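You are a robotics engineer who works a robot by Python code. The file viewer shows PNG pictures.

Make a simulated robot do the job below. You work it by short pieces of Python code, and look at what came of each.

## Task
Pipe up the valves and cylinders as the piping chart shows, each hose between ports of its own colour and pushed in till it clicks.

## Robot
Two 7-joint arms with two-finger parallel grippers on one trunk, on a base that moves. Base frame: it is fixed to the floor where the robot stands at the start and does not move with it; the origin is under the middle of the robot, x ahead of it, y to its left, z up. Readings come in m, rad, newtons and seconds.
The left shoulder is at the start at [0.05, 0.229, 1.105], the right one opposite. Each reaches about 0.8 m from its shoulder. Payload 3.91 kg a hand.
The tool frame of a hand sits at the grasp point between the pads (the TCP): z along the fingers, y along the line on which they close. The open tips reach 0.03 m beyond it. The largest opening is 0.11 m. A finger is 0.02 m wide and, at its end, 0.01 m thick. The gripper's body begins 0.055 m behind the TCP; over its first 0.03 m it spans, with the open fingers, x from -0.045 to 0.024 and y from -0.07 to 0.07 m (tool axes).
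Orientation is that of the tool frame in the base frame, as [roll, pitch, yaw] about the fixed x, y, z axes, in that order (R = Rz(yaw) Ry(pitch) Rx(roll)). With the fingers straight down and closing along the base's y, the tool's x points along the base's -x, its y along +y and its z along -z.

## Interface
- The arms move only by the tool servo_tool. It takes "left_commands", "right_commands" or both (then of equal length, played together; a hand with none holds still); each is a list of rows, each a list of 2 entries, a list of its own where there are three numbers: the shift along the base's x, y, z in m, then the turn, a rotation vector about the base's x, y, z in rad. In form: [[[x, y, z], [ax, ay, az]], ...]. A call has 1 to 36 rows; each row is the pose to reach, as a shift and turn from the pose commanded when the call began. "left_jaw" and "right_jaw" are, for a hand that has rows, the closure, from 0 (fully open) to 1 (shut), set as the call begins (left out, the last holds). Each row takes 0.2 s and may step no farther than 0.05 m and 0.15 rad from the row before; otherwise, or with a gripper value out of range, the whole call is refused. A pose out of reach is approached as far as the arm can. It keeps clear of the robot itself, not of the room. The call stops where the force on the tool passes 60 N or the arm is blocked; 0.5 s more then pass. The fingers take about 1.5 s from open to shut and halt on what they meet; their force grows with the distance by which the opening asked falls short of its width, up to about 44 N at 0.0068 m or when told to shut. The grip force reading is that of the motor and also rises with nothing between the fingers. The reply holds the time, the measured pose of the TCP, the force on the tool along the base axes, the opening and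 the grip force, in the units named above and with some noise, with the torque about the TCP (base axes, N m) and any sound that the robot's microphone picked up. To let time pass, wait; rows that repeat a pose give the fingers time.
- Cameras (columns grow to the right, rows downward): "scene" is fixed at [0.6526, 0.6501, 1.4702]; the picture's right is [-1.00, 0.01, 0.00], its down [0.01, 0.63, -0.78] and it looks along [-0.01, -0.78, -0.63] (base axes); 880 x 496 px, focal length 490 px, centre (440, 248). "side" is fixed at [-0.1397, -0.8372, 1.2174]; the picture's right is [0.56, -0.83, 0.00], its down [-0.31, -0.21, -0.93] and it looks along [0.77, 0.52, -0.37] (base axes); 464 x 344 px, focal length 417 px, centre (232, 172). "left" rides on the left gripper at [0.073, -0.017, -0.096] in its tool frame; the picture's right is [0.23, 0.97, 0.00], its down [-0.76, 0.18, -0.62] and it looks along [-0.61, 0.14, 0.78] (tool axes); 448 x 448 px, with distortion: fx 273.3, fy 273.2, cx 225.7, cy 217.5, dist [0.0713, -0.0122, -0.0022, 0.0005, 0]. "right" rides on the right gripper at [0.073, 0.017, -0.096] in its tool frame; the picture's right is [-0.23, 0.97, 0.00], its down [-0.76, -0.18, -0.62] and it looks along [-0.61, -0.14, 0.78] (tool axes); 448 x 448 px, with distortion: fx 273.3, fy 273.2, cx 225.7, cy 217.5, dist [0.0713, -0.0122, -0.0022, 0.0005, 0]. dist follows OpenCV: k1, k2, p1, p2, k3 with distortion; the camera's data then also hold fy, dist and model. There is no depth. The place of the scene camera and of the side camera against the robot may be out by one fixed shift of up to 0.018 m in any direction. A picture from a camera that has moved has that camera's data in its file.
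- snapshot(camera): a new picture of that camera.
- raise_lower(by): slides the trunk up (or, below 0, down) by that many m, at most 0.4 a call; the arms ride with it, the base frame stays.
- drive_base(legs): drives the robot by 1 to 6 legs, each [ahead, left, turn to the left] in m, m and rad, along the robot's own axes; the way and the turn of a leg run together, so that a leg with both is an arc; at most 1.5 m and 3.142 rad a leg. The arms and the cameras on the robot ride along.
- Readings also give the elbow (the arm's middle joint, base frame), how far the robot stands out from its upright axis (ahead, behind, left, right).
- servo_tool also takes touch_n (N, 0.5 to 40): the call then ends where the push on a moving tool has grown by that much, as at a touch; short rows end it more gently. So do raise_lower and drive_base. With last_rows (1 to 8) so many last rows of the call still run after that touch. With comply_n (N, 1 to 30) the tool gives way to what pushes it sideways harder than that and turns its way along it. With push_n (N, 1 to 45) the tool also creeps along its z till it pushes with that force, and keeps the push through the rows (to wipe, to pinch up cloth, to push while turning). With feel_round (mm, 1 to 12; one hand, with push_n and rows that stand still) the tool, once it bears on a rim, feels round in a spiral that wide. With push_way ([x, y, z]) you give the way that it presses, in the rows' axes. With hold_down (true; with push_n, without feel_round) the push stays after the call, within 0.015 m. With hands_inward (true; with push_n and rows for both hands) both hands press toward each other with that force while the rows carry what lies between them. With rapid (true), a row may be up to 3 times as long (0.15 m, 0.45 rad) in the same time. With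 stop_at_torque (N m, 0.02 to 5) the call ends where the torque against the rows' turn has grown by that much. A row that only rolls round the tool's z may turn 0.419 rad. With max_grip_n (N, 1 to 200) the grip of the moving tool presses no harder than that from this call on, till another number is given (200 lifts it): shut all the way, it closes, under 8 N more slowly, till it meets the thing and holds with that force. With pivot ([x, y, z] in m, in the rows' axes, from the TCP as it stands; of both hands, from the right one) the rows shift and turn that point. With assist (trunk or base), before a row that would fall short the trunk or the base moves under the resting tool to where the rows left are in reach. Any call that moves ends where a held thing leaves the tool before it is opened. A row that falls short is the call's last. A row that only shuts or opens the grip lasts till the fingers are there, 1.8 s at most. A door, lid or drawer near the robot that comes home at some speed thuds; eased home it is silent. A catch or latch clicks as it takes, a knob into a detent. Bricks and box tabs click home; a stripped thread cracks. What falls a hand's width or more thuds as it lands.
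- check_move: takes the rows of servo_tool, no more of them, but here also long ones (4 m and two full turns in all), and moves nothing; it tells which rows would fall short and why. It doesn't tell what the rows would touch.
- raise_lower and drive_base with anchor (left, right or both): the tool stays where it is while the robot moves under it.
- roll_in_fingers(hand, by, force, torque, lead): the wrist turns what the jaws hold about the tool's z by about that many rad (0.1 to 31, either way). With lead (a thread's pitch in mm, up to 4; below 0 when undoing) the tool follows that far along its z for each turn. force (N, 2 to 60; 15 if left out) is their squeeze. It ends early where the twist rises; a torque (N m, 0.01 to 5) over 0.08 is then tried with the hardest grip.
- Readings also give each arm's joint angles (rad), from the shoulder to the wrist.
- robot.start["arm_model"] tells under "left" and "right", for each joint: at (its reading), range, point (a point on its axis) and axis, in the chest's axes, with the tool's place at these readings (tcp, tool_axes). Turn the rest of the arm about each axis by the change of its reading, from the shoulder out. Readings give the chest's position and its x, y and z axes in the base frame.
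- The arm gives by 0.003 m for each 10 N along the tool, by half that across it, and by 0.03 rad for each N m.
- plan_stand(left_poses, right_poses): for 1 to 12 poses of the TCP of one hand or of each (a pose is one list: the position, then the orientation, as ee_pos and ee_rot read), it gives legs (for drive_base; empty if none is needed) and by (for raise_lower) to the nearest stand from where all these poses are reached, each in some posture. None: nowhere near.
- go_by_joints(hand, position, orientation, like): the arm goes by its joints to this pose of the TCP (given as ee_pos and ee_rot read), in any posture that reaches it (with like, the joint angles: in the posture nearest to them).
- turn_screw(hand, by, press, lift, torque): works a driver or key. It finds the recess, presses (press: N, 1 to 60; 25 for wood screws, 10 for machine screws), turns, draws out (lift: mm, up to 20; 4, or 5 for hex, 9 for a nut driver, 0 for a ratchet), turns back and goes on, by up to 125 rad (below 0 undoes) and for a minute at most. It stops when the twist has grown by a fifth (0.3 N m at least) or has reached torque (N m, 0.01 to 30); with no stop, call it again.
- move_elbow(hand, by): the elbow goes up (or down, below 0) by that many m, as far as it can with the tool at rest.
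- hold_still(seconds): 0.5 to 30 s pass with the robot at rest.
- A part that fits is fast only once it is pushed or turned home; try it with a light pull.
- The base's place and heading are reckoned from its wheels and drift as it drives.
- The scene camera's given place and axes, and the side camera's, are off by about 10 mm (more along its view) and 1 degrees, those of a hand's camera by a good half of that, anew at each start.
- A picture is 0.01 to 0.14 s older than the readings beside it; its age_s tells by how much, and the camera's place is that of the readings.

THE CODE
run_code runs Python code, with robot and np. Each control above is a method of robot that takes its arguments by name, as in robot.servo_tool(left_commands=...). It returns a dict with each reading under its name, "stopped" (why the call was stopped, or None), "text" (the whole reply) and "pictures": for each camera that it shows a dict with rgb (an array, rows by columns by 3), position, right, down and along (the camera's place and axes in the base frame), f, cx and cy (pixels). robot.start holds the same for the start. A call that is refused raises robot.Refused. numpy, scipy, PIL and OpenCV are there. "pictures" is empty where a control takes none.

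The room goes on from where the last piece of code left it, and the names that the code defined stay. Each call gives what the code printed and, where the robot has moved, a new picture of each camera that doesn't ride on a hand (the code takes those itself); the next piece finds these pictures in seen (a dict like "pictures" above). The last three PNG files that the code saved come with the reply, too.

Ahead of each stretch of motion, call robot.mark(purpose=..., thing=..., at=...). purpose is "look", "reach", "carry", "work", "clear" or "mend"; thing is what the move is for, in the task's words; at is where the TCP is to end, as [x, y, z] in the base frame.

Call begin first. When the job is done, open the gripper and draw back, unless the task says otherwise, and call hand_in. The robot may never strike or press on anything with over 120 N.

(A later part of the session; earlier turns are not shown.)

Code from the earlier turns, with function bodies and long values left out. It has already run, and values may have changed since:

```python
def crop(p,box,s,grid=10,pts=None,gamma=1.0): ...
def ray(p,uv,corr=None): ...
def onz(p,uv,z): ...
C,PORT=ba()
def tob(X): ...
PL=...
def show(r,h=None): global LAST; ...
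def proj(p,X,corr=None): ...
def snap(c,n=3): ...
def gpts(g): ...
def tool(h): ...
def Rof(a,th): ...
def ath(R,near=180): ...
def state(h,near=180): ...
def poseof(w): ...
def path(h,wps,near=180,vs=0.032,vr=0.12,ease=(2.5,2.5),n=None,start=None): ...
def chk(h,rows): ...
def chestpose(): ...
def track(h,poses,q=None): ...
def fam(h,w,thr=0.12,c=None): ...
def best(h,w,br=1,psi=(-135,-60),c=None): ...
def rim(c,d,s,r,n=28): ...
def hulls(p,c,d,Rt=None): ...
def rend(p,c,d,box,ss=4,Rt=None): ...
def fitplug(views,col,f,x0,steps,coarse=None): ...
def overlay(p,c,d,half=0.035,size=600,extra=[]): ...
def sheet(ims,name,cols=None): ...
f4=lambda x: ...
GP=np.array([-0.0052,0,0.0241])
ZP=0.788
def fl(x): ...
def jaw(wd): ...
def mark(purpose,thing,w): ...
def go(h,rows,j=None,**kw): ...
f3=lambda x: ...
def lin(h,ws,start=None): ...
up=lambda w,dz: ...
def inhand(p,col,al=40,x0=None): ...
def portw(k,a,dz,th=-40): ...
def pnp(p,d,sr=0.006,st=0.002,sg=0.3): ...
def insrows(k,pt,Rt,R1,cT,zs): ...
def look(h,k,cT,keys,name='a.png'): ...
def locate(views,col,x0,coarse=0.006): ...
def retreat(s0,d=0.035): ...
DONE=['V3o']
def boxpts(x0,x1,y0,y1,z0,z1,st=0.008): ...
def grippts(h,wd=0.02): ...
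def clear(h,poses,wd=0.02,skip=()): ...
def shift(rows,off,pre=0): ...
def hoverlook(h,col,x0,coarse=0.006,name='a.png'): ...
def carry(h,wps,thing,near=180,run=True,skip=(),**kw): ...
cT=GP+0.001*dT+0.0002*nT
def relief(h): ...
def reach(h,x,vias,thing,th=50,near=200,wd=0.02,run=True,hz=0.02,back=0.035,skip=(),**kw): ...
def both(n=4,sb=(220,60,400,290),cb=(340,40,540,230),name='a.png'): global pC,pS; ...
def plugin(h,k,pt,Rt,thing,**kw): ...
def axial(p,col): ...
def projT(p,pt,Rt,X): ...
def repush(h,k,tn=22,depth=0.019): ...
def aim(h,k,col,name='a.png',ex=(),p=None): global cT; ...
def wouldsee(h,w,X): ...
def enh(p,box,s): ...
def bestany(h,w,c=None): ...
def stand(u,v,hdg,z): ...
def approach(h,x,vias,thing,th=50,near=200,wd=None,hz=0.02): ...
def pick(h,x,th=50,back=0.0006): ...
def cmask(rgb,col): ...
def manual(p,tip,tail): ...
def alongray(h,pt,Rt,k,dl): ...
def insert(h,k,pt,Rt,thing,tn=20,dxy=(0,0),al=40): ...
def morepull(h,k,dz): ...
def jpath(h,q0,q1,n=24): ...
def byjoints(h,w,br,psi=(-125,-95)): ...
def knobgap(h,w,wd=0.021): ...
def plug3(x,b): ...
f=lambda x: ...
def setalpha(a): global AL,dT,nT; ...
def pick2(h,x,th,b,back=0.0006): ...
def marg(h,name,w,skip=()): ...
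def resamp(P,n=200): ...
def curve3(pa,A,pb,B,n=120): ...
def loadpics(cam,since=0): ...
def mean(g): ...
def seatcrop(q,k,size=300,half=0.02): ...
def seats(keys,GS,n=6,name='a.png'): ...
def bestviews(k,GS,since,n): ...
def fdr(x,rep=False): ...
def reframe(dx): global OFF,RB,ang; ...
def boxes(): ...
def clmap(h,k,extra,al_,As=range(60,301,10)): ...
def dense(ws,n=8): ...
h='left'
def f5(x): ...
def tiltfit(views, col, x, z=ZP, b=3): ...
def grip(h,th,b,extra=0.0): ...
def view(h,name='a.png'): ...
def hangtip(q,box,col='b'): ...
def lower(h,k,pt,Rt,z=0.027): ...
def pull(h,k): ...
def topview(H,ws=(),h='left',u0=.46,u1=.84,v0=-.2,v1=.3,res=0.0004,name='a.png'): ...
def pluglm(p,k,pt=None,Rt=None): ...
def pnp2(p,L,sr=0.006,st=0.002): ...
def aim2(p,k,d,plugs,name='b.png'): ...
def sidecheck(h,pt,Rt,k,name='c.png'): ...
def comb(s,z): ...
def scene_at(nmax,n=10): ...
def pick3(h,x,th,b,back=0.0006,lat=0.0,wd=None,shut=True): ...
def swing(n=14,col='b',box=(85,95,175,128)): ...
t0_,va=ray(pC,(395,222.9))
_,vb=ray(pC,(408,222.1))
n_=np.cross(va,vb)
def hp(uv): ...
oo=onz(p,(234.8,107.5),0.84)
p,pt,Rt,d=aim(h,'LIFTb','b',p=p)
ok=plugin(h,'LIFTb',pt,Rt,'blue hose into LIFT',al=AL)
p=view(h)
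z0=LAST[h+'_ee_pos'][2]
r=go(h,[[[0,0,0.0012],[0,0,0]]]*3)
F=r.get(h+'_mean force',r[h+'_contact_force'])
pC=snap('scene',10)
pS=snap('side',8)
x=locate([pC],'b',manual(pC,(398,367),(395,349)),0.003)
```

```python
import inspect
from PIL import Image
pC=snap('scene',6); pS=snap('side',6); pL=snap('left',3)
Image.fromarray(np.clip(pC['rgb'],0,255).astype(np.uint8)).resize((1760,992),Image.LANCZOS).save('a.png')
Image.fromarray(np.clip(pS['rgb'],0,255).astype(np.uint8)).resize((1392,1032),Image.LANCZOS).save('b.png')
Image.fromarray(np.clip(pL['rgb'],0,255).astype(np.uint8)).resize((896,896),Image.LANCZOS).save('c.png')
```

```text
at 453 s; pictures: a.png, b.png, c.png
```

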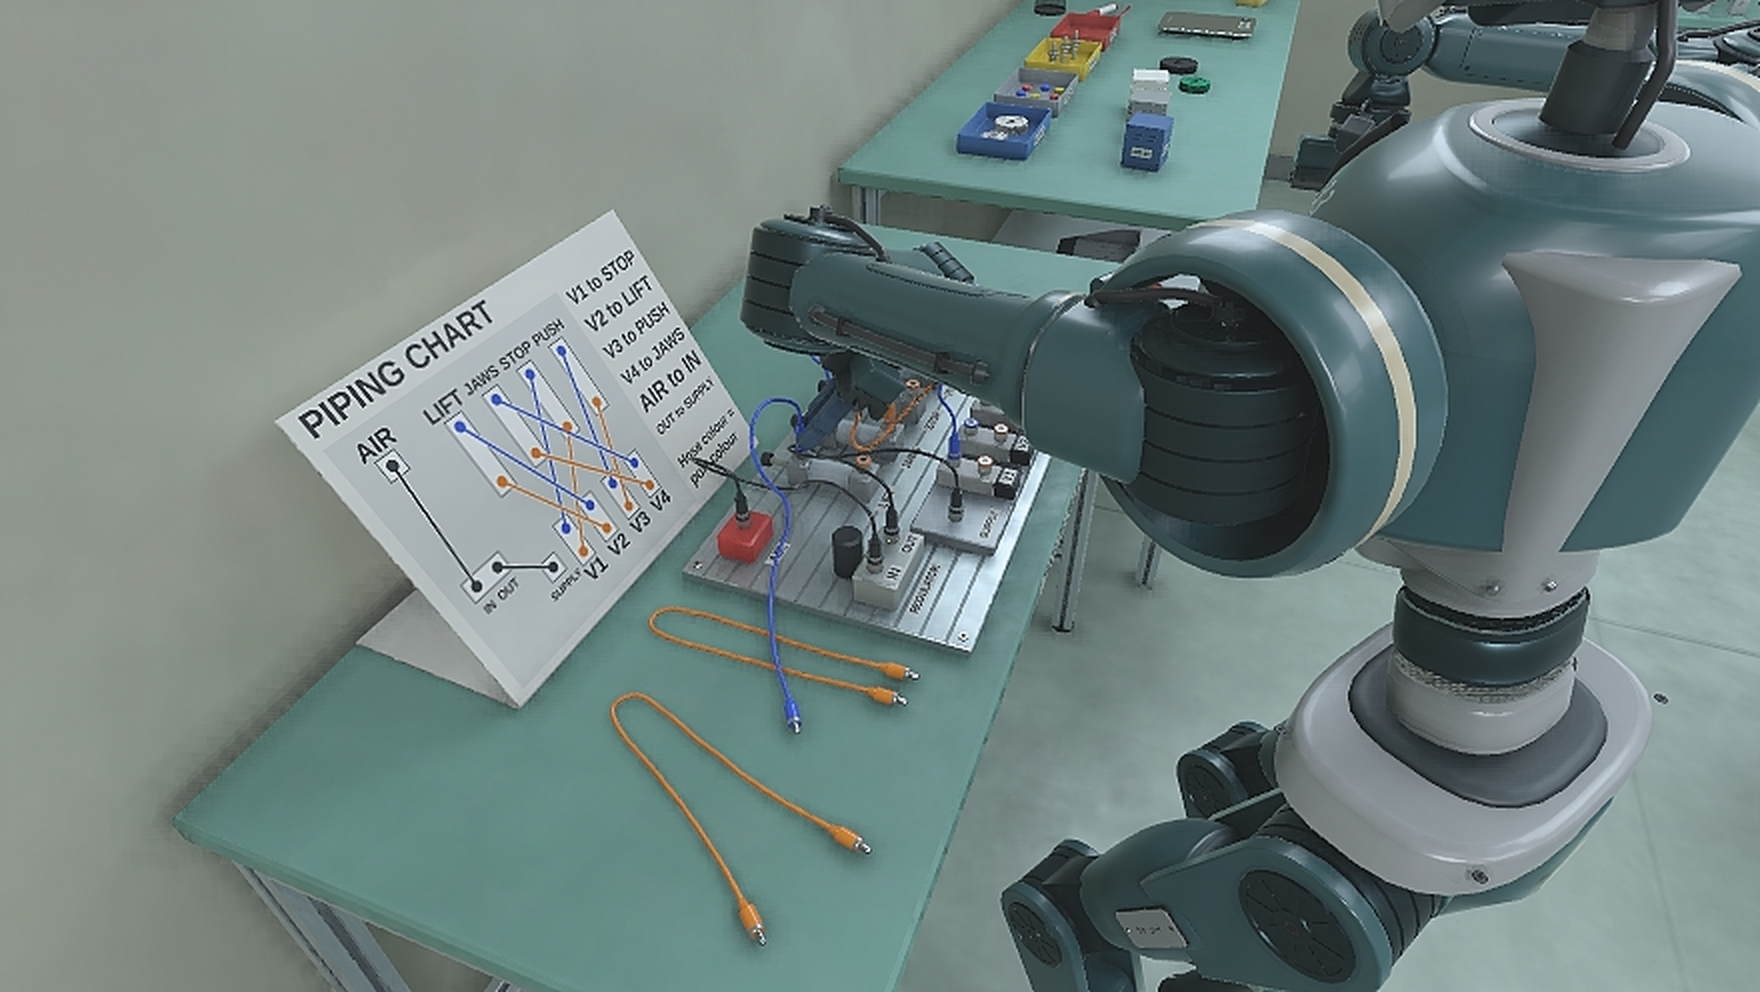

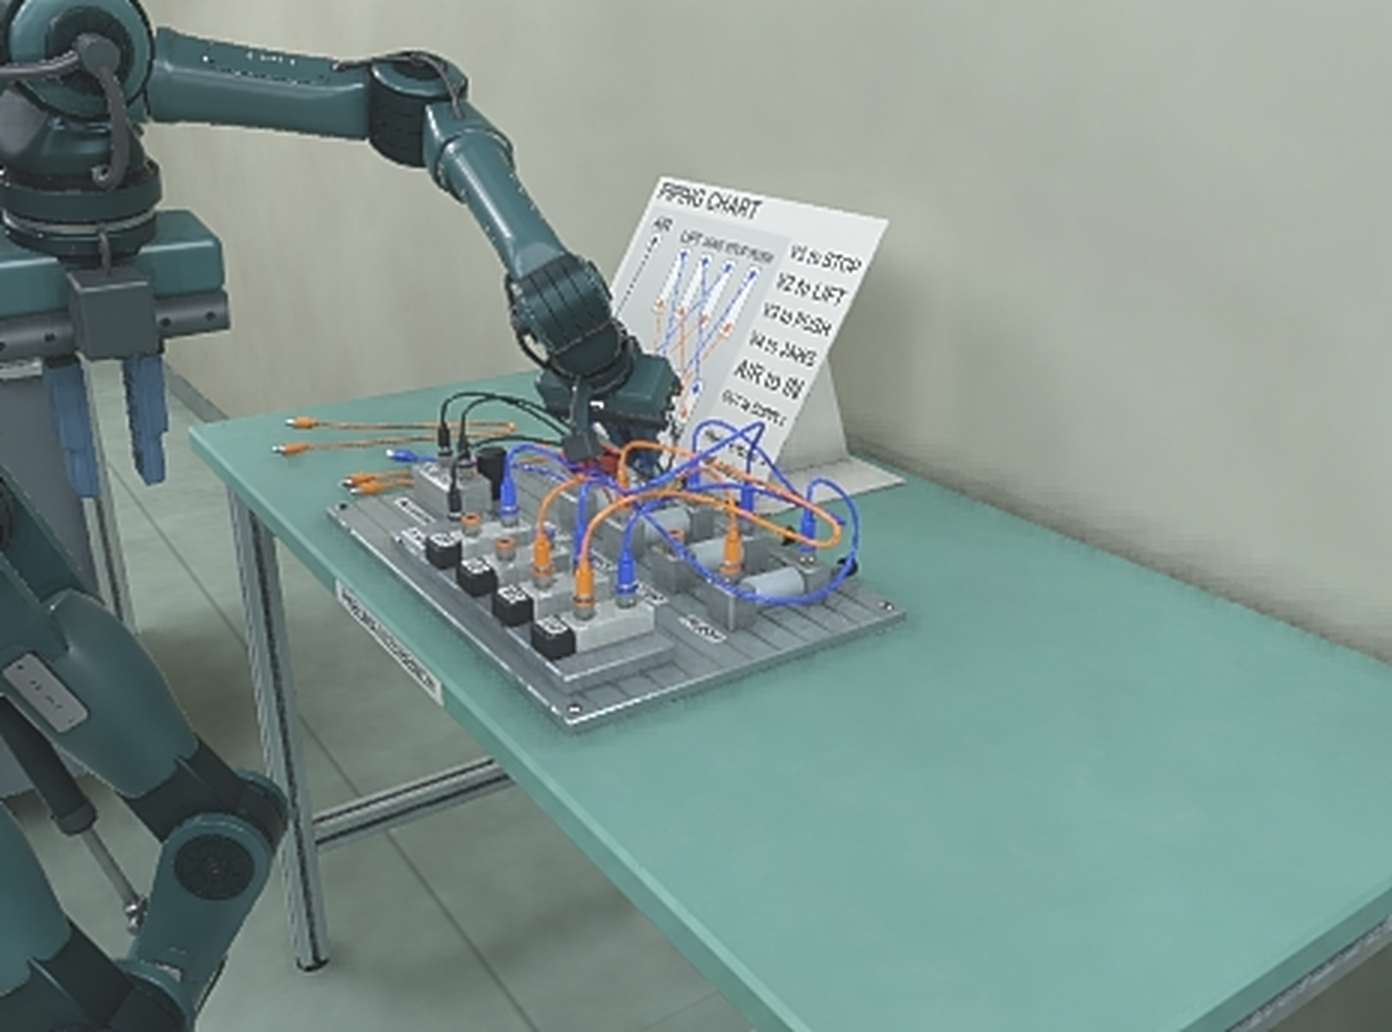

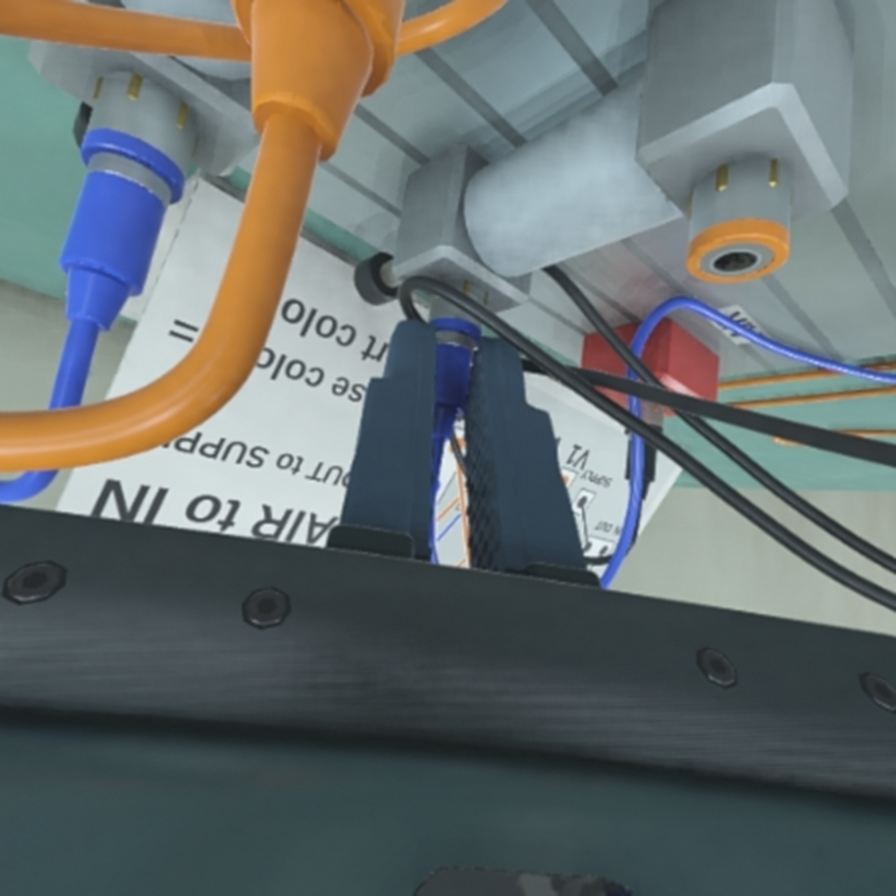

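```python
print(state(h,213), GP, cT)
xs=locate([pC],'b',x,0.004)
vias=[[0.685,0.10,0.965,200,-28],[0.61,0.27,0.97,152,18]]
reach(h,np.r_[xs[:2],127],vias,'free end of the blue hose LIFT to V2',th=48,near=213,run=False)
s0=state(h,213); wH=np.r_[xs[:2],ZP+0.02,127,48]
rows,poses=path(h,[retreat(s0,0.035)]+vias+[up(wH,0.035)-[0,0,0,0,6],wH],near=213)
for (e,m,q,el),(p_,R_) in zip(track(h,poses),poses): print(round(e,4),round(m,2),np.round(q,2),np.round(tob(p_+R_@GP),3))
```

```text
[  0.7387   0.0955   0.8528 212.5913 -39.7524] [-0.0052  0.      0.0241] [-0.0054  0.      0.0248]
plug [  0.617    0.3866 127.9688] 0.66
26 every row is in reach 
path {'body': (23.7, 'reg', 21), 'cam': (62.4, 'V3bplug', 0), 'wrist': (52.7, 'knob', 21), 'fing': (40.0, 'LIFTbplug', 0)} 
pick {'body': (15.2, 'reg', 0), 'cam': (107.0, 'INplug', 0), 'wrist': (41.7, 'knob', 0), 'fing': (67.3, 'board', 0)}
0.0 0.4 [ 1.48  0.22 -1.98  1.3  -2.06  1.6  -0.79] [0.733 0.091 0.859]
0.0 0.37 [ 1.52  0.21 -1.98  1.33 -2.02  1.64 -0.77] [0.722 0.084 0.877]
0.0 0.35 [ 1.59  0.24 -1.97  1.44 -1.97  1.66 -0.76] [0.71  0.085 0.904]
0.0 0.36 [ 1.67  0.3  -1.95  1.55 -1.92  1.65 -0.79] [0.701 0.089 0.932]
0.0 0.39 [ 1.74  0.38 -1.92  1.66 -1.86  1.62 -0.86] [0.692 0.095 0.958]
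0.0 0.44 [ 1.77  0.45 -1.9   1.75 -1.82  1.57 -0.93] [0.681 0.103 0.965]
0.0 0.49 [ 1.78  0.53 -1.88  1.83 -1.78  1.52 -1.02] [0.671 0.114 0.967]
0.0 0.52 [ 1.78  0.62 -1.86  1.89 -1.74  1.48 -1.12] [0.661 0.128 0.967]
0.0 0.55 [ 1.78  0.7  -1.84  1.95 -1.69  1.46 -1.23] [0.651 0.144 0.968]
0.0 0.52 [ 1.77  0.78 -1.81  1.99 -1.63  1.45 -1.36] [0.642 0.161 0.969]
0.0 0.5 [ 1.76  0.85 -1.79  2.02 -1.56  1.45 -1.5 ] [0.633 0.179 0.969]
0.0 0.48 [ 1.74  0.92 -1.77  2.03 -1.49  1.47 -1.63] [0.626 0.198 0.969]
0.0 0.48 [ 1.73  0.97 -1.76  2.03 -1.42  1.5  -1.77] [0.619 0.217 0.97 ]
0.0 0.46 [ 1.72  1.01 -1.75  2.02 -1.36  1.55 -1.91] [0.614 0.236 0.97 ]
0.0 0.4 [ 1.71  1.04 -1.75  2.01 -1.3   1.6  -2.03] [0.611 0.256 0.97 ]
0.0 0.34 [ 1.7   1.07 -1.75  1.98 -1.26  1.67 -2.16] [0.61  0.276 0.969]
0.0 0.29 [ 1.67  1.09 -1.77  1.96 -1.26  1.72 -2.29] [0.611 0.299 0.959]
0.0 0.25 [ 1.63  1.11 -1.8   1.94 -1.3   1.75 -2.42] [0.612 0.323 0.941]
0.0 0.24 [ 1.58  1.12 -1.84  1.92 -1.34  1.77 -2.53] [0.614 0.345 0.919]
0.0 0.23 [ 1.53  1.11 -1.87  1.88 -1.4   1.78 -2.63] [0.615 0.365 0.894]
0.0 0.23 [ 1.47  1.08 -1.91  1.82 -1.45  1.77 -2.7 ] [0.616 0.38  0.868]
0.0 0.24 [ 1.4   1.01 -1.94  1.72 -1.46  1.77 -2.75] [0.617 0.387 0.839]
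0.0 0.22 [ 1.34  0.94 -1.95  1.62 -1.45  1.77 -2.78] [0.617 0.387 0.817]
0.0 0.21 [ 1.31  0.91 -1.95  1.57 -1.45  1.78 -2.79] [0.617 0.387 0.808]
at 453 s; pictures: scene, side
```

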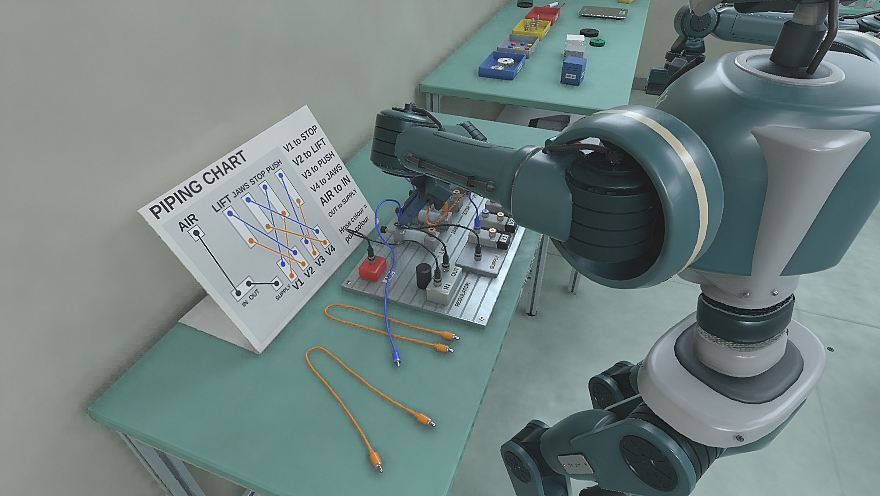

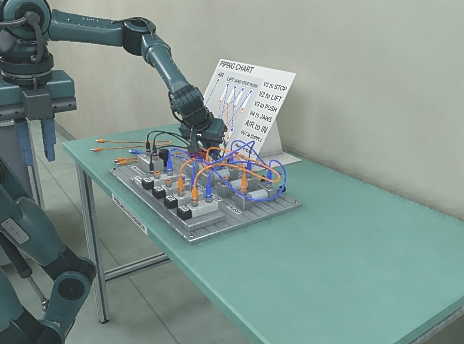

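```python
x=np.r_[xs[:2],127]
ok=reach(h,x,vias,'free end of the blue hose LIFT to V2',th=48,near=213)
if ok:
    p,x=hoverlook(h,'b',x); pC=snap('scene',6)
    tiltfit([p,pC],'b',x)
```

```text
26 every row is in reach 
path {'body': (23.7, 'reg', 21), 'cam': (62.4, 'V3bplug', 0), 'wrist': (52.7, 'knob', 21), 'fing': (40.0, 'LIFTbplug', 0)} 
pick {'body': (15.2, 'reg', 0), 'cam': (107.0, 'INplug', 0), 'wrist': (41.7, 'knob', 0), 'fing': (67.3, 'board', 0)}
t 458.5 stop: None | b [0.6269 0.3752 0.8277] F [0.4, 0.4, 0.7] w 0.0208 0.0 q [1.306, 0.918, -1.934, 1.581, -1.464, 1.782, -2.793]
    left joints allow a turn about the tool's z of : [0.175, -5.76]
plug [  0.6183   0.387  127.0535] 1.01
hand [  0.6191   0.3875   0.8084 126.7185  47.509 ]
-4 [(array([  0.6183,   0.3869, 127.3696]), 1.003), (array([  0.6165,   0.3875, 127.3221]), 0.63)]
0 [(array([  0.6183,   0.387 , 126.9005]), 1.012), (array([  0.617 ,   0.3867, 127.6569]), 0.646)]
4 [(array([  0.6185,   0.3867, 126.5379]), 1.007), (array([  0.6171,   0.3867, 128.4972]), 0.656)]
8 [(array([  0.6186,   0.3865, 126.1566]), 0.999), (array([  0.6171,   0.3869, 128.7442]), 0.662)]
12 [(array([  0.6187,   0.3863, 125.6133]), 0.99), (array([  0.6171,   0.3869, 129.198 ]), 0.665)]
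16 [(array([  0.6187,   0.386 , 125.1621]), 0.979), (array([  0.6172,   0.3868, 130.0834]), 0.666)]
at 458 s; pictures: scene, side, a.png
```

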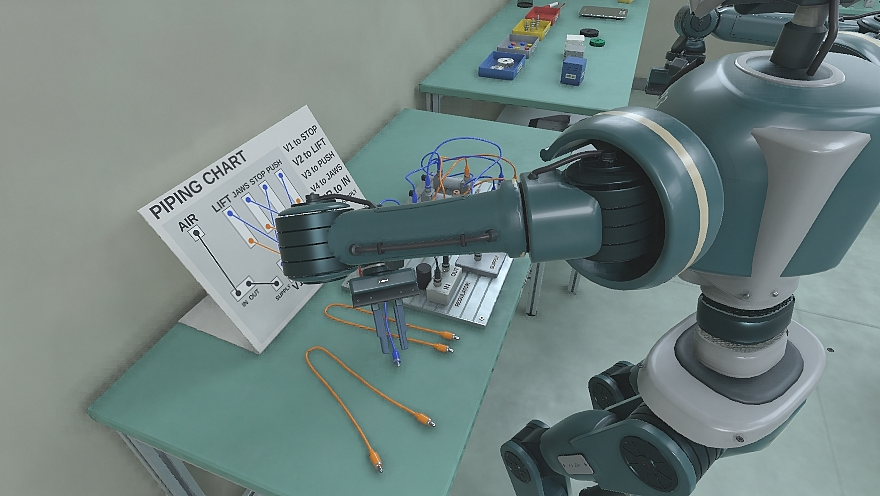

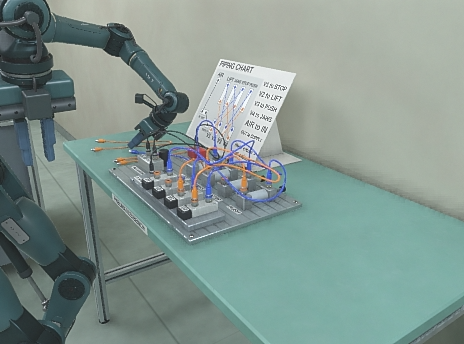

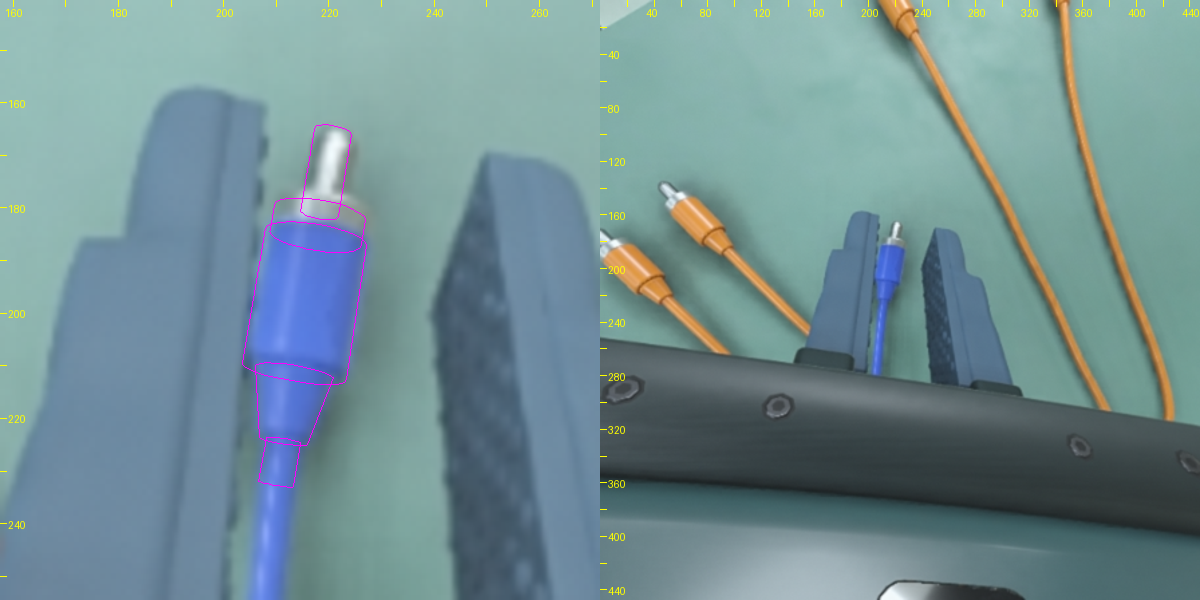

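```python
x=np.array([0.6184,0.3869,126.7])
robot.mark(purpose='reach',thing='free end of the blue hose LIFT to V2',at=fl(poseof(np.r_[x[:2],ZP,x[2],48])[0]))
ok=pick3(h,x,48,2); print(ok,AL)
p=view(h)
clmap(h,'V2b',[],40,range(100,261,10))
```

```text
t 460.6 stop: stopped in row 8 (left hand): the force on the tool changed by as much as was asked; the commanded pose now lies on the row's line, as far along as the tool got | b [0.6254 0.3731 0.8076] F [0.2, 0.2, -0.1] w 0.0204 0.0 q [1.262, 0.88, -1.939, 1.524, -1.475, 1.752, -2.806]
    left joints allow a turn about the tool's z of : [0.175, -5.76]
    stopped in row 8 (left hand) : the force on the tool changed by as much as was asked; the commanded pose now lies on the row's line, as far along as the tool got
at [  0.6168   0.3863   0.7895 126.7611  48.1171]
rise 0.0006475741902471105
t 461.5 stop: None | b [0.6254 0.3731 0.8077] F [0.6, -0.2, 0.1] w 0.0104 43.5 q [1.262, 0.88, -1.939, 1.524, -1.475, 1.752, -2.806]
    left_mean force : [-0.16, 0.02, 0.33]
    right_mean force : [-0.14, -0.11, 0.26]
    left joints allow a turn about the tool's z of : [0.175, -5.76]
True 40
V2b [] 40 100:13/0.6 110:12/0.6 120:12/0.6 130:12/0.6 140:13/0.6 150:14/0.6 160:16/0.5 170:16/0.5 180:16/0.4 190:16/0.3 200:16/0.3 210:14/0.2 220:13/0.2 230:12/0.1
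at 462 s; pictures: scene, side, a.png
```

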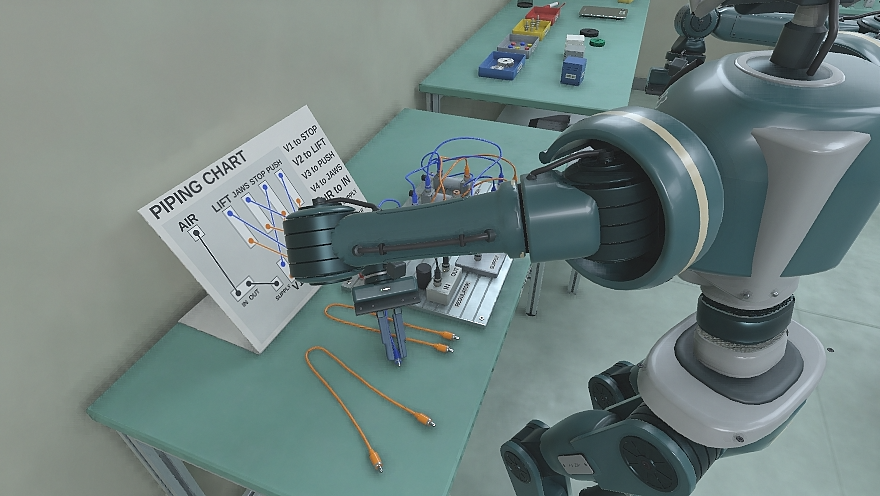

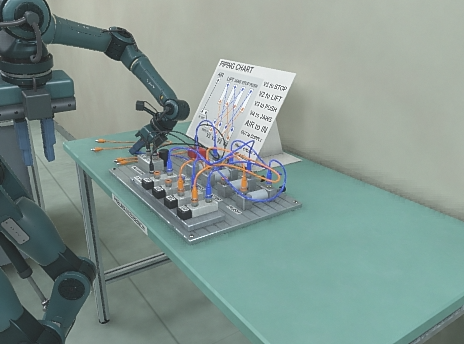

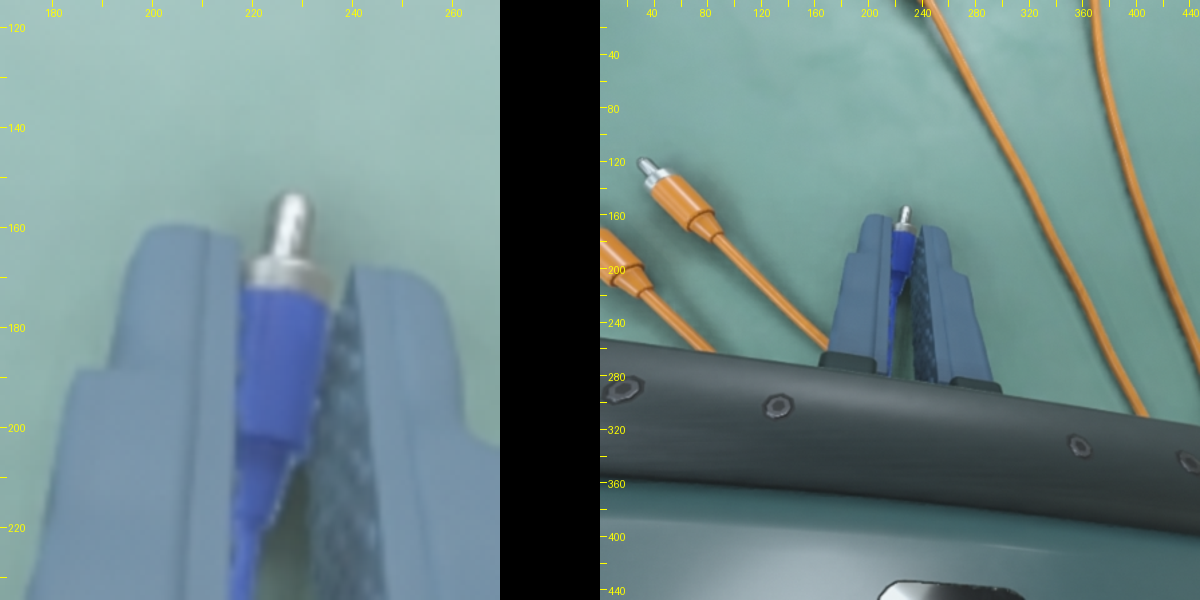

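```python
k='V2b'; wP=portw(k,170,0.036,-AL)
wps=[[0.618,0.378,0.86,128,42],[0.605,0.29,1.03,142,5],[0.565,0.11,1.04,162,-30],up(wP,0.05)+[-0.008,0,0,0,0],up(wP,0.016),wP]
carry(h,wps,'x',near=127,run=False)
rows,poses=path(h,wps,near=127)
LB=tob(PORT['LIFTb'])+[0,0,0.03]
for (e,m,q,el),(p_,R_) in zip(track(h,poses),poses): print(round(e,4),round(m,2),np.round(q,2),np.round(tob(p_+R_@GP),3),round(np.linalg.norm(tob(p_+R_@GP)-LB),3))
```

```text
25 every row is in reach {'body': (43.1, 'INplug', 0), 'cam': (102.0, 'V2', 22), 'wrist': (78.9, 'INplug', 0), 'fing': (24.3, 'V2b', 22)}
0.0 0.21 [ 1.28  0.9  -1.93  1.56 -1.47  1.77 -2.8 ] [0.617 0.386 0.799] 0.322
0.0 0.21 [ 1.33  0.95 -1.92  1.63 -1.46  1.79 -2.77] [0.618 0.384 0.821] 0.316
0.0 0.19 [ 1.4   1.01 -1.89  1.72 -1.44  1.82 -2.73] [0.618 0.38  0.851] 0.309
0.0 0.18 [ 1.47  1.06 -1.87  1.81 -1.41  1.83 -2.69] [0.618 0.374 0.881] 0.303
0.0 0.17 [ 1.54  1.11 -1.83  1.89 -1.38  1.84 -2.63] [0.617 0.365 0.91 ] 0.298
0.0 0.17 [ 1.61  1.15 -1.79  1.96 -1.35  1.84 -2.58] [0.615 0.355 0.939] 0.295
0.0 0.17 [ 1.68  1.19 -1.75  2.02 -1.32  1.83 -2.51] [0.614 0.343 0.967] 0.294
0.0 0.19 [ 1.74  1.21 -1.7   2.08 -1.29  1.82 -2.43] [0.611 0.329 0.994] 0.293
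0.0 0.23 [ 1.8   1.21 -1.67  2.13 -1.29  1.78 -2.33] [0.609 0.313 1.016] 0.292
0.0 0.28 [ 1.83  1.21 -1.64  2.19 -1.31  1.73 -2.23] [0.606 0.295 1.029] 0.287
0.0 0.27 [ 1.84  1.18 -1.63  2.24 -1.36  1.66 -2.11] [0.602 0.274 1.032] 0.277
0.0 0.22 [ 1.86  1.12 -1.63  2.3  -1.43  1.61 -1.95] [0.595 0.249 1.034] 0.267
0.0 0.17 [ 1.87  1.04 -1.63  2.34 -1.52  1.57 -1.77] [0.588 0.222 1.036] 0.258
0.0 0.15 [ 1.88  0.91 -1.65  2.36 -1.62  1.55 -1.57] [0.58  0.193 1.038] 0.251
0.0 0.16 [ 1.9   0.77 -1.69  2.35 -1.7   1.56 -1.38] [0.572 0.163 1.039] 0.247
0.0 0.21 [ 1.92  0.62 -1.73  2.31 -1.77  1.57 -1.23] [0.567 0.133 1.04 ] 0.245
0.0 0.28 [ 1.94  0.49 -1.77  2.23 -1.81  1.58 -1.12] [0.565 0.103 1.039] 0.243
0.0 0.37 [ 1.94  0.37 -1.83  2.14 -1.86  1.57 -1.05] [0.566 0.075 1.029] 0.237
0.0 0.45 [ 1.92  0.26 -1.88  2.05 -1.9   1.56 -0.99] [0.567 0.05  1.011] 0.228
0.0 0.47 [ 1.89  0.17 -1.93  1.96 -1.94  1.54 -0.94] [0.568 0.028 0.991] 0.221
0.0 0.49 [ 1.84  0.09 -1.98  1.87 -1.99  1.52 -0.91] [0.57  0.01  0.967] 0.214
0.0 0.43 [ 1.78  0.03 -2.03  1.79 -2.04  1.5  -0.88] [ 0.572 -0.004  0.939] 0.207
0.0 0.42 [ 1.72  0.02 -2.07  1.74 -2.1   1.47 -0.87] [ 0.579 -0.005  0.91 ] 0.195
0.0 0.41 [ 1.67  0.01 -2.09  1.71 -2.14  1.45 -0.86] [ 0.582 -0.005  0.888] 0.189
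0.0 0.41 [ 1.64  0.01 -2.1   1.7  -2.17  1.45 -0.86] [ 0.582 -0.005  0.878] 0.188
at 462 s; pictures: scene, side
```

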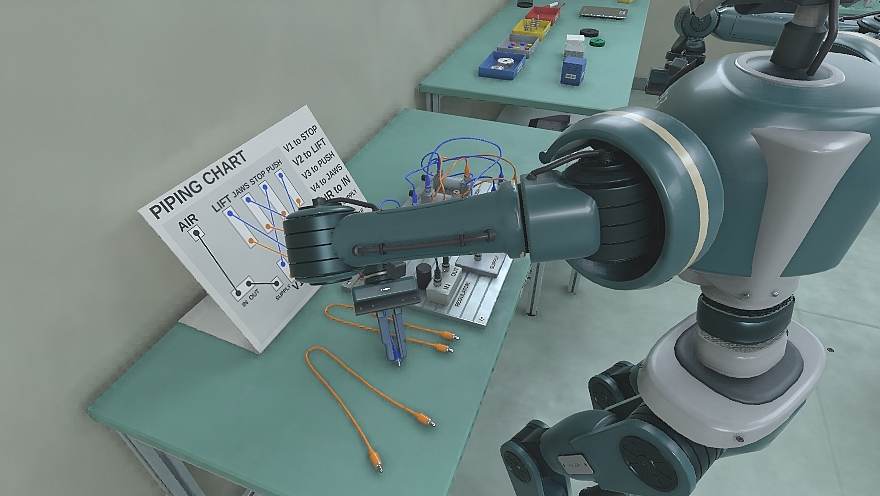

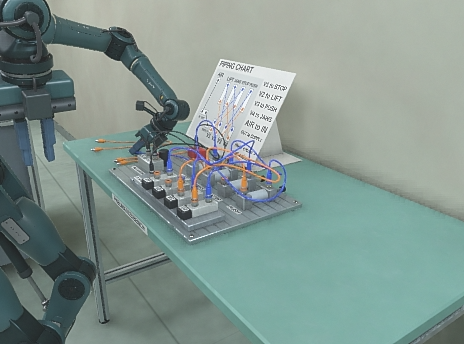

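```python
wps=[[0.618,0.378,0.86,128,42],[0.61,0.29,1.025,142,5],[0.575,0.11,1.03,162,-30],up(wP,0.05)+[-0.008,0,0,0,0],up(wP,0.016),wP]
if carry(h,wps,'blue hose from LIFT to the blue port of V2',near=127):
    p,pt,Rt,d=aim(h,k,'b')
```

```text
25 every row is in reach {'body': (42.8, 'INplug', 0), 'cam': (102.0, 'V2', 22), 'wrist': (78.1, 'INplug', 0), 'fing': (24.3, 'V2b', 22)}
t 467.0 stop: None | b [ 0.563  -0.0017  0.8913] F [-0.8, -0.1, -0.5] w 0.0104 43.8 q [1.492, 0.075, -1.96, 1.691, -2.304, 1.574, -0.953]
    left joints allow a turn about the tool's z of : [2.269, -4.363]
['STOPo', 'V2o', 'V1o', 'V2b'] rms 0.08 rot [-0.2907 -1.0448  3.4343] shift [0.7692 0.2156 0.5188] sd [0.2799 0.1474 0.1891] 
axial 0.1 plug-port mm [ 1.9168  0.6587 33.7547] [170.3 -40.1]
at 467 s; pictures: scene, side, a.png
```

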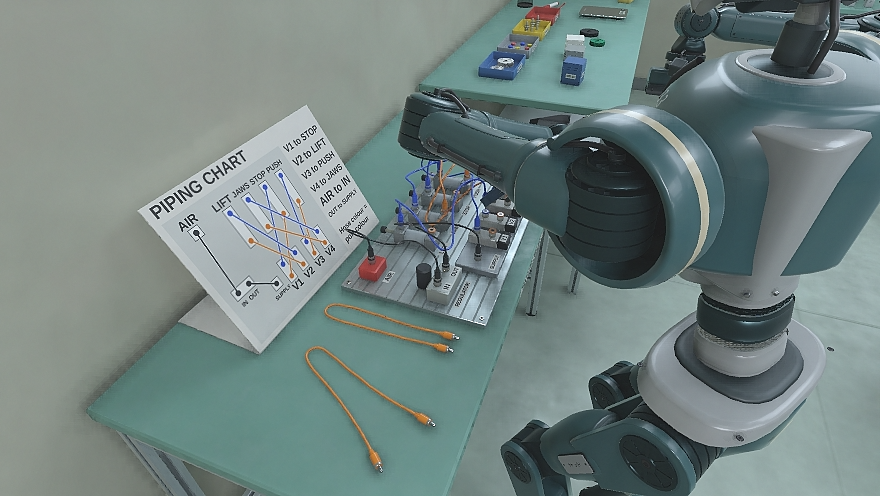

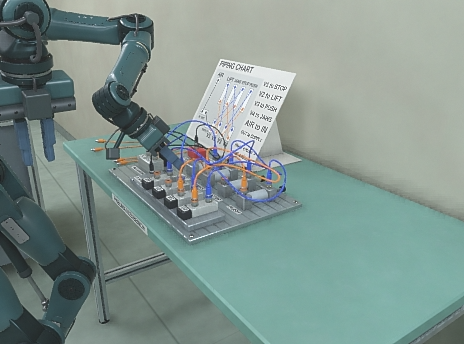

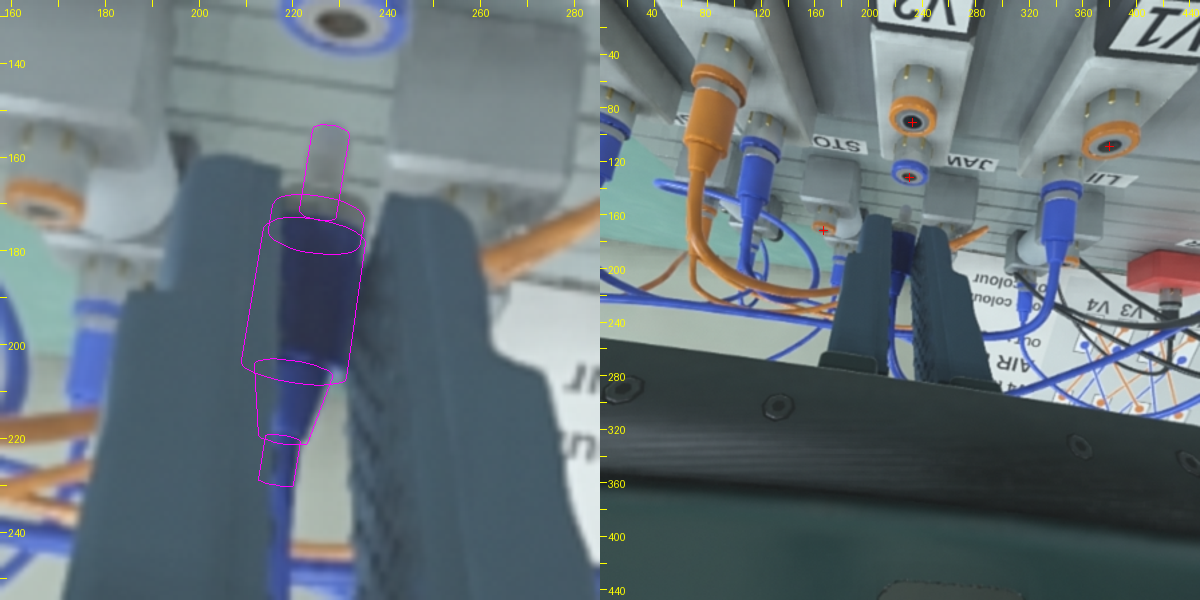

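```python
ok=plugin(h,k,pt,Rt,'blue hose into the blue port of V2',al=AL); print(ok,DONE)
p=view(h)
```

```text
t 470.1 stop: stopped in row 13 (left hand): the force on the tool changed by as much as was asked; the commanded pose now lies on the row's line, as far along as the tool got | b [ 0.5602 -0.0031  0.8685] F [0.6, 1.3, 2.6] w 0.0104 43.5 q [1.452, 0.045, -1.997, 1.649, -2.34, 1.562, -0.923]
    left joints allow a turn about the tool's z of : [2.269, -4.363]
    heard : snap
    stopped in row 13 (left hand) : the force on the tool changed by as much as was asked; the commanded pose now lies on the row's line, as far along as the tool got
height over port about 12.3 F [0.0604 1.4305 2.6   ]
t 471.0 stop: None | b [ 0.5595 -0.0035  0.8695] F [-0.3, 2.7, -2.7] w 0.0104 43.9 q [1.456, 0.054, -1.99, 1.653, -2.328, 1.548, -0.939]
    left_mean force : [0.54, 2.14, -2.31]
    right_mean force : [0.27, -0.19, -0.19]
    left joints allow a turn about the tool's z of : [2.269, -4.363]
HOLDS [0.54, 2.14, -2.31] rose 1.0
True ['V3o', 'PUSHo', 'PUSHb', 'V3b', 'AIR', 'IN', 'SUPPLY', 'OUT', 'V4b', 'JAWSb', 'JAWSo', 'V4o', 'V1b', 'STOPb', 'LIFTb', 'V2b']
at 471 s; pictures: scene, side, a.png
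```

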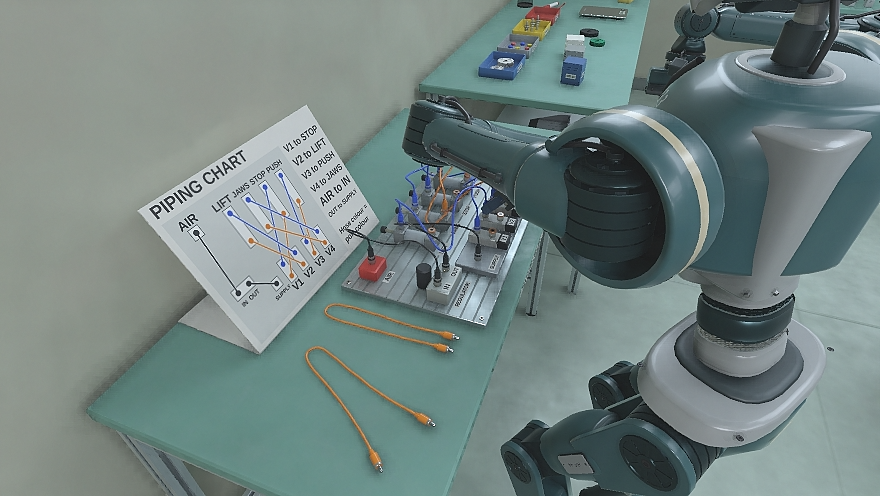

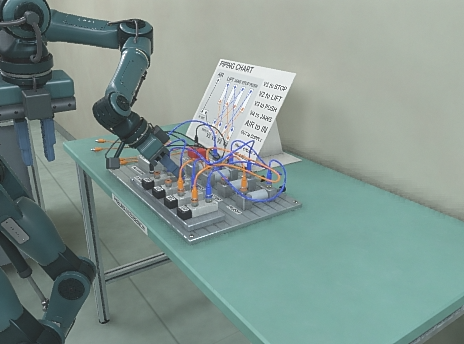

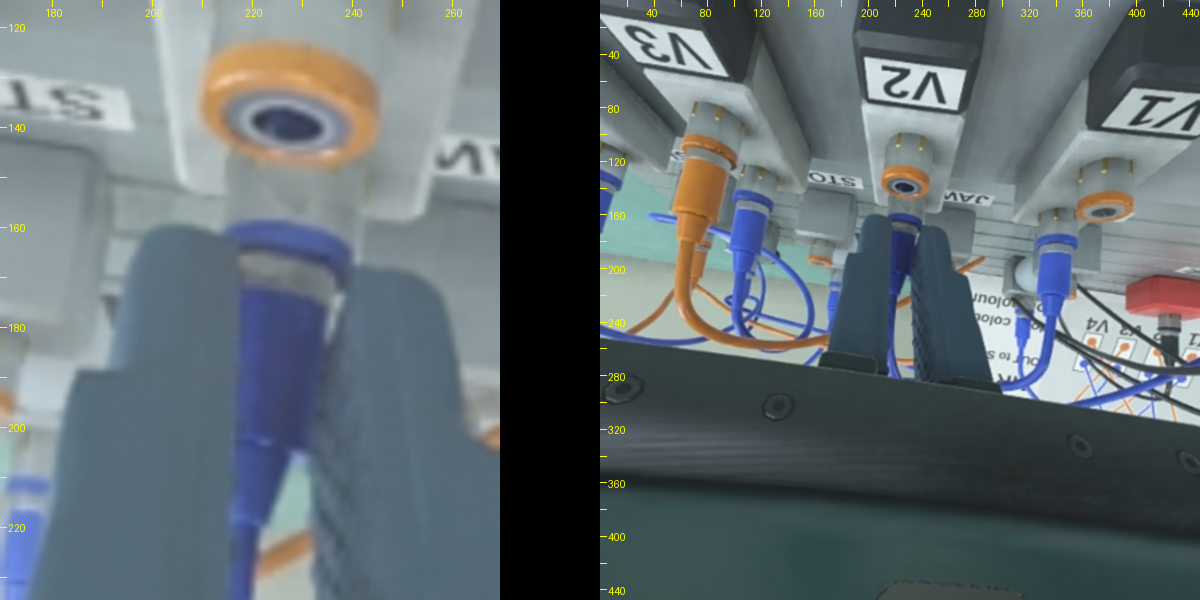

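```python
pC=snap('scene',8); pS=snap('side',8); pL=snap('left',6)
for n in ['O1i','O1o','O2U','O2L']:
    print(n,PL[n]); PL[n]=locate([pC],'o',PL[n],0.004)
for n in ['O1o','O2U','O2L']:
    marg(h,n,np.r_[PL[n][:2],ZP,PL[n][2],48])
for (u,v) in [(0.55,0.40),(0.60,0.42),(0.63,0.46),(0.68,0.46)]:
    for a in (95,105,115,125):
        w=np.array([u,v,ZP,a,48]); m1,q1=best(h,w,1); cl=clear(h,[poseof(w)],0.02)
        print((u,v,a),round(m1,2),np.round(q1,2),min(cl.values())[:2])
sheet([seatcrop(pL,k_) for k_ in ('V2b','V1b','V3b')],'b.png')
sheet([crop(pC,(340,130,540,330),5),crop(pS,(100,90,300,230),5)],'a.png')
```

```text
O1i [  0.5505   0.3113 181.9042]
plug [  0.5507   0.3112 182.3887] 0.99
O1o [  0.5504   0.3408 183.0978]
plug [  0.5504   0.3408 182.5344] 1.03
O2U [  0.5264   0.4786 167.7399]
plug [  0.5275   0.4788 169.8056] 1.05
O2L [  0.5685   0.563  140.4859]
plug [  0.5668   0.5623 142.8335] 1.05
O1o [183.  48.] br0 0.64 [ 1.21  1.11 -1.92  1.64  2.14 -1.34  0.89] br1 0.64 [-1.    1.34 -2.25] (22.5, 'board') (22.5, 'board') (84.5, 'INplug')
O2U [170.  48.] br0 0.55 [ 1.13  1.39 -1.92  1.75  1.91 -1.45  0.61] br1 0.49 [-1.28  1.52 -2.51] (29.4, 'table') (29.4, 'table') (133.9, 'table')
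O2L [143.  48.] br0 0.41 [ 1.22  1.4  -2.03  1.7   1.61 -1.59  0.24] br1 0.1 [-1.56  1.63 -2.9 ] (29.4, 'table') (29.4, 'table') (133.9, 'table')
(0.55, 0.4, 95) 0.26 [ 1.4   0.77 -2.27  1.95 -1.7   1.66 -2.74] (16.8, 'INplug')
(0.55, 0.4, 105) 0.29 [ 1.39  0.81 -2.23  1.89 -1.61  1.64 -2.71] (18.7, 'INplug')
(0.55, 0.4, 115) 0.33 [ 1.34  0.88 -2.13  1.84 -1.55  1.65 -2.67] (17.1, 'INplug')
(0.55, 0.4, 125) 0.37 [ 1.32  0.92 -2.1   1.79 -1.47  1.63 -2.63] (17.7, 'INplug')
(0.6, 0.42, 95) 0.1 [ 1.56  0.76 -2.46  1.85 -1.65  1.53 -2.91] (27.0, 'INplug')
(0.6, 0.42, 105) 0.12 [ 1.53  0.81 -2.39  1.78 -1.57  1.55 -2.88] (24.9, 'INplug')
(0.6, 0.42, 115) 0.15 [ 1.36  0.92 -2.13  1.71 -1.58  1.68 -2.85] (29.4, 'table')
(0.6, 0.42, 125) 0.2 [ 1.19  0.99 -1.87  1.64 -1.57  1.77 -2.8 ] (29.4, 'table')
(0.63, 0.46, 95) -0.02 [ 1.62  0.85 -2.55  1.82 -1.7   1.48 -3.02] (29.4, 'table')
(0.63, 0.46, 105) -0.01 [ 1.61  0.86 -2.53  1.73 -1.58  1.48 -3.01] (29.4, 'table')
(0.63, 0.46, 115) 0.01 [ 1.46  0.98 -2.27  1.65 -1.58  1.62 -2.99] (29.4, 'table')
(0.63, 0.46, 125) 0.05 [ 1.29  1.04 -2.02  1.57 -1.56  1.71 -2.95] (29.4, 'table')
(0.68, 0.46, 95) 0.06 [ 0.92  1.04 -1.51  1.64 -2.13  1.92  2.94] (29.4, 'table')
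(0.68, 0.46, 105) 0.02 [ 0.82  1.01 -1.34  1.54 -2.09  1.99  2.99] (29.4, 'table')
(0.68, 0.46, 115) -0.04 [ 0.74  0.98 -1.17  1.44 -2.06  2.04  3.03] (29.4, 'table')
(0.68, 0.46, 125) -0.09 [ 0.67  0.95 -1.02  1.35 -2.05  2.09  3.09] (29.4, 'table')
at 471 s; pictures: b.png, a.png
```

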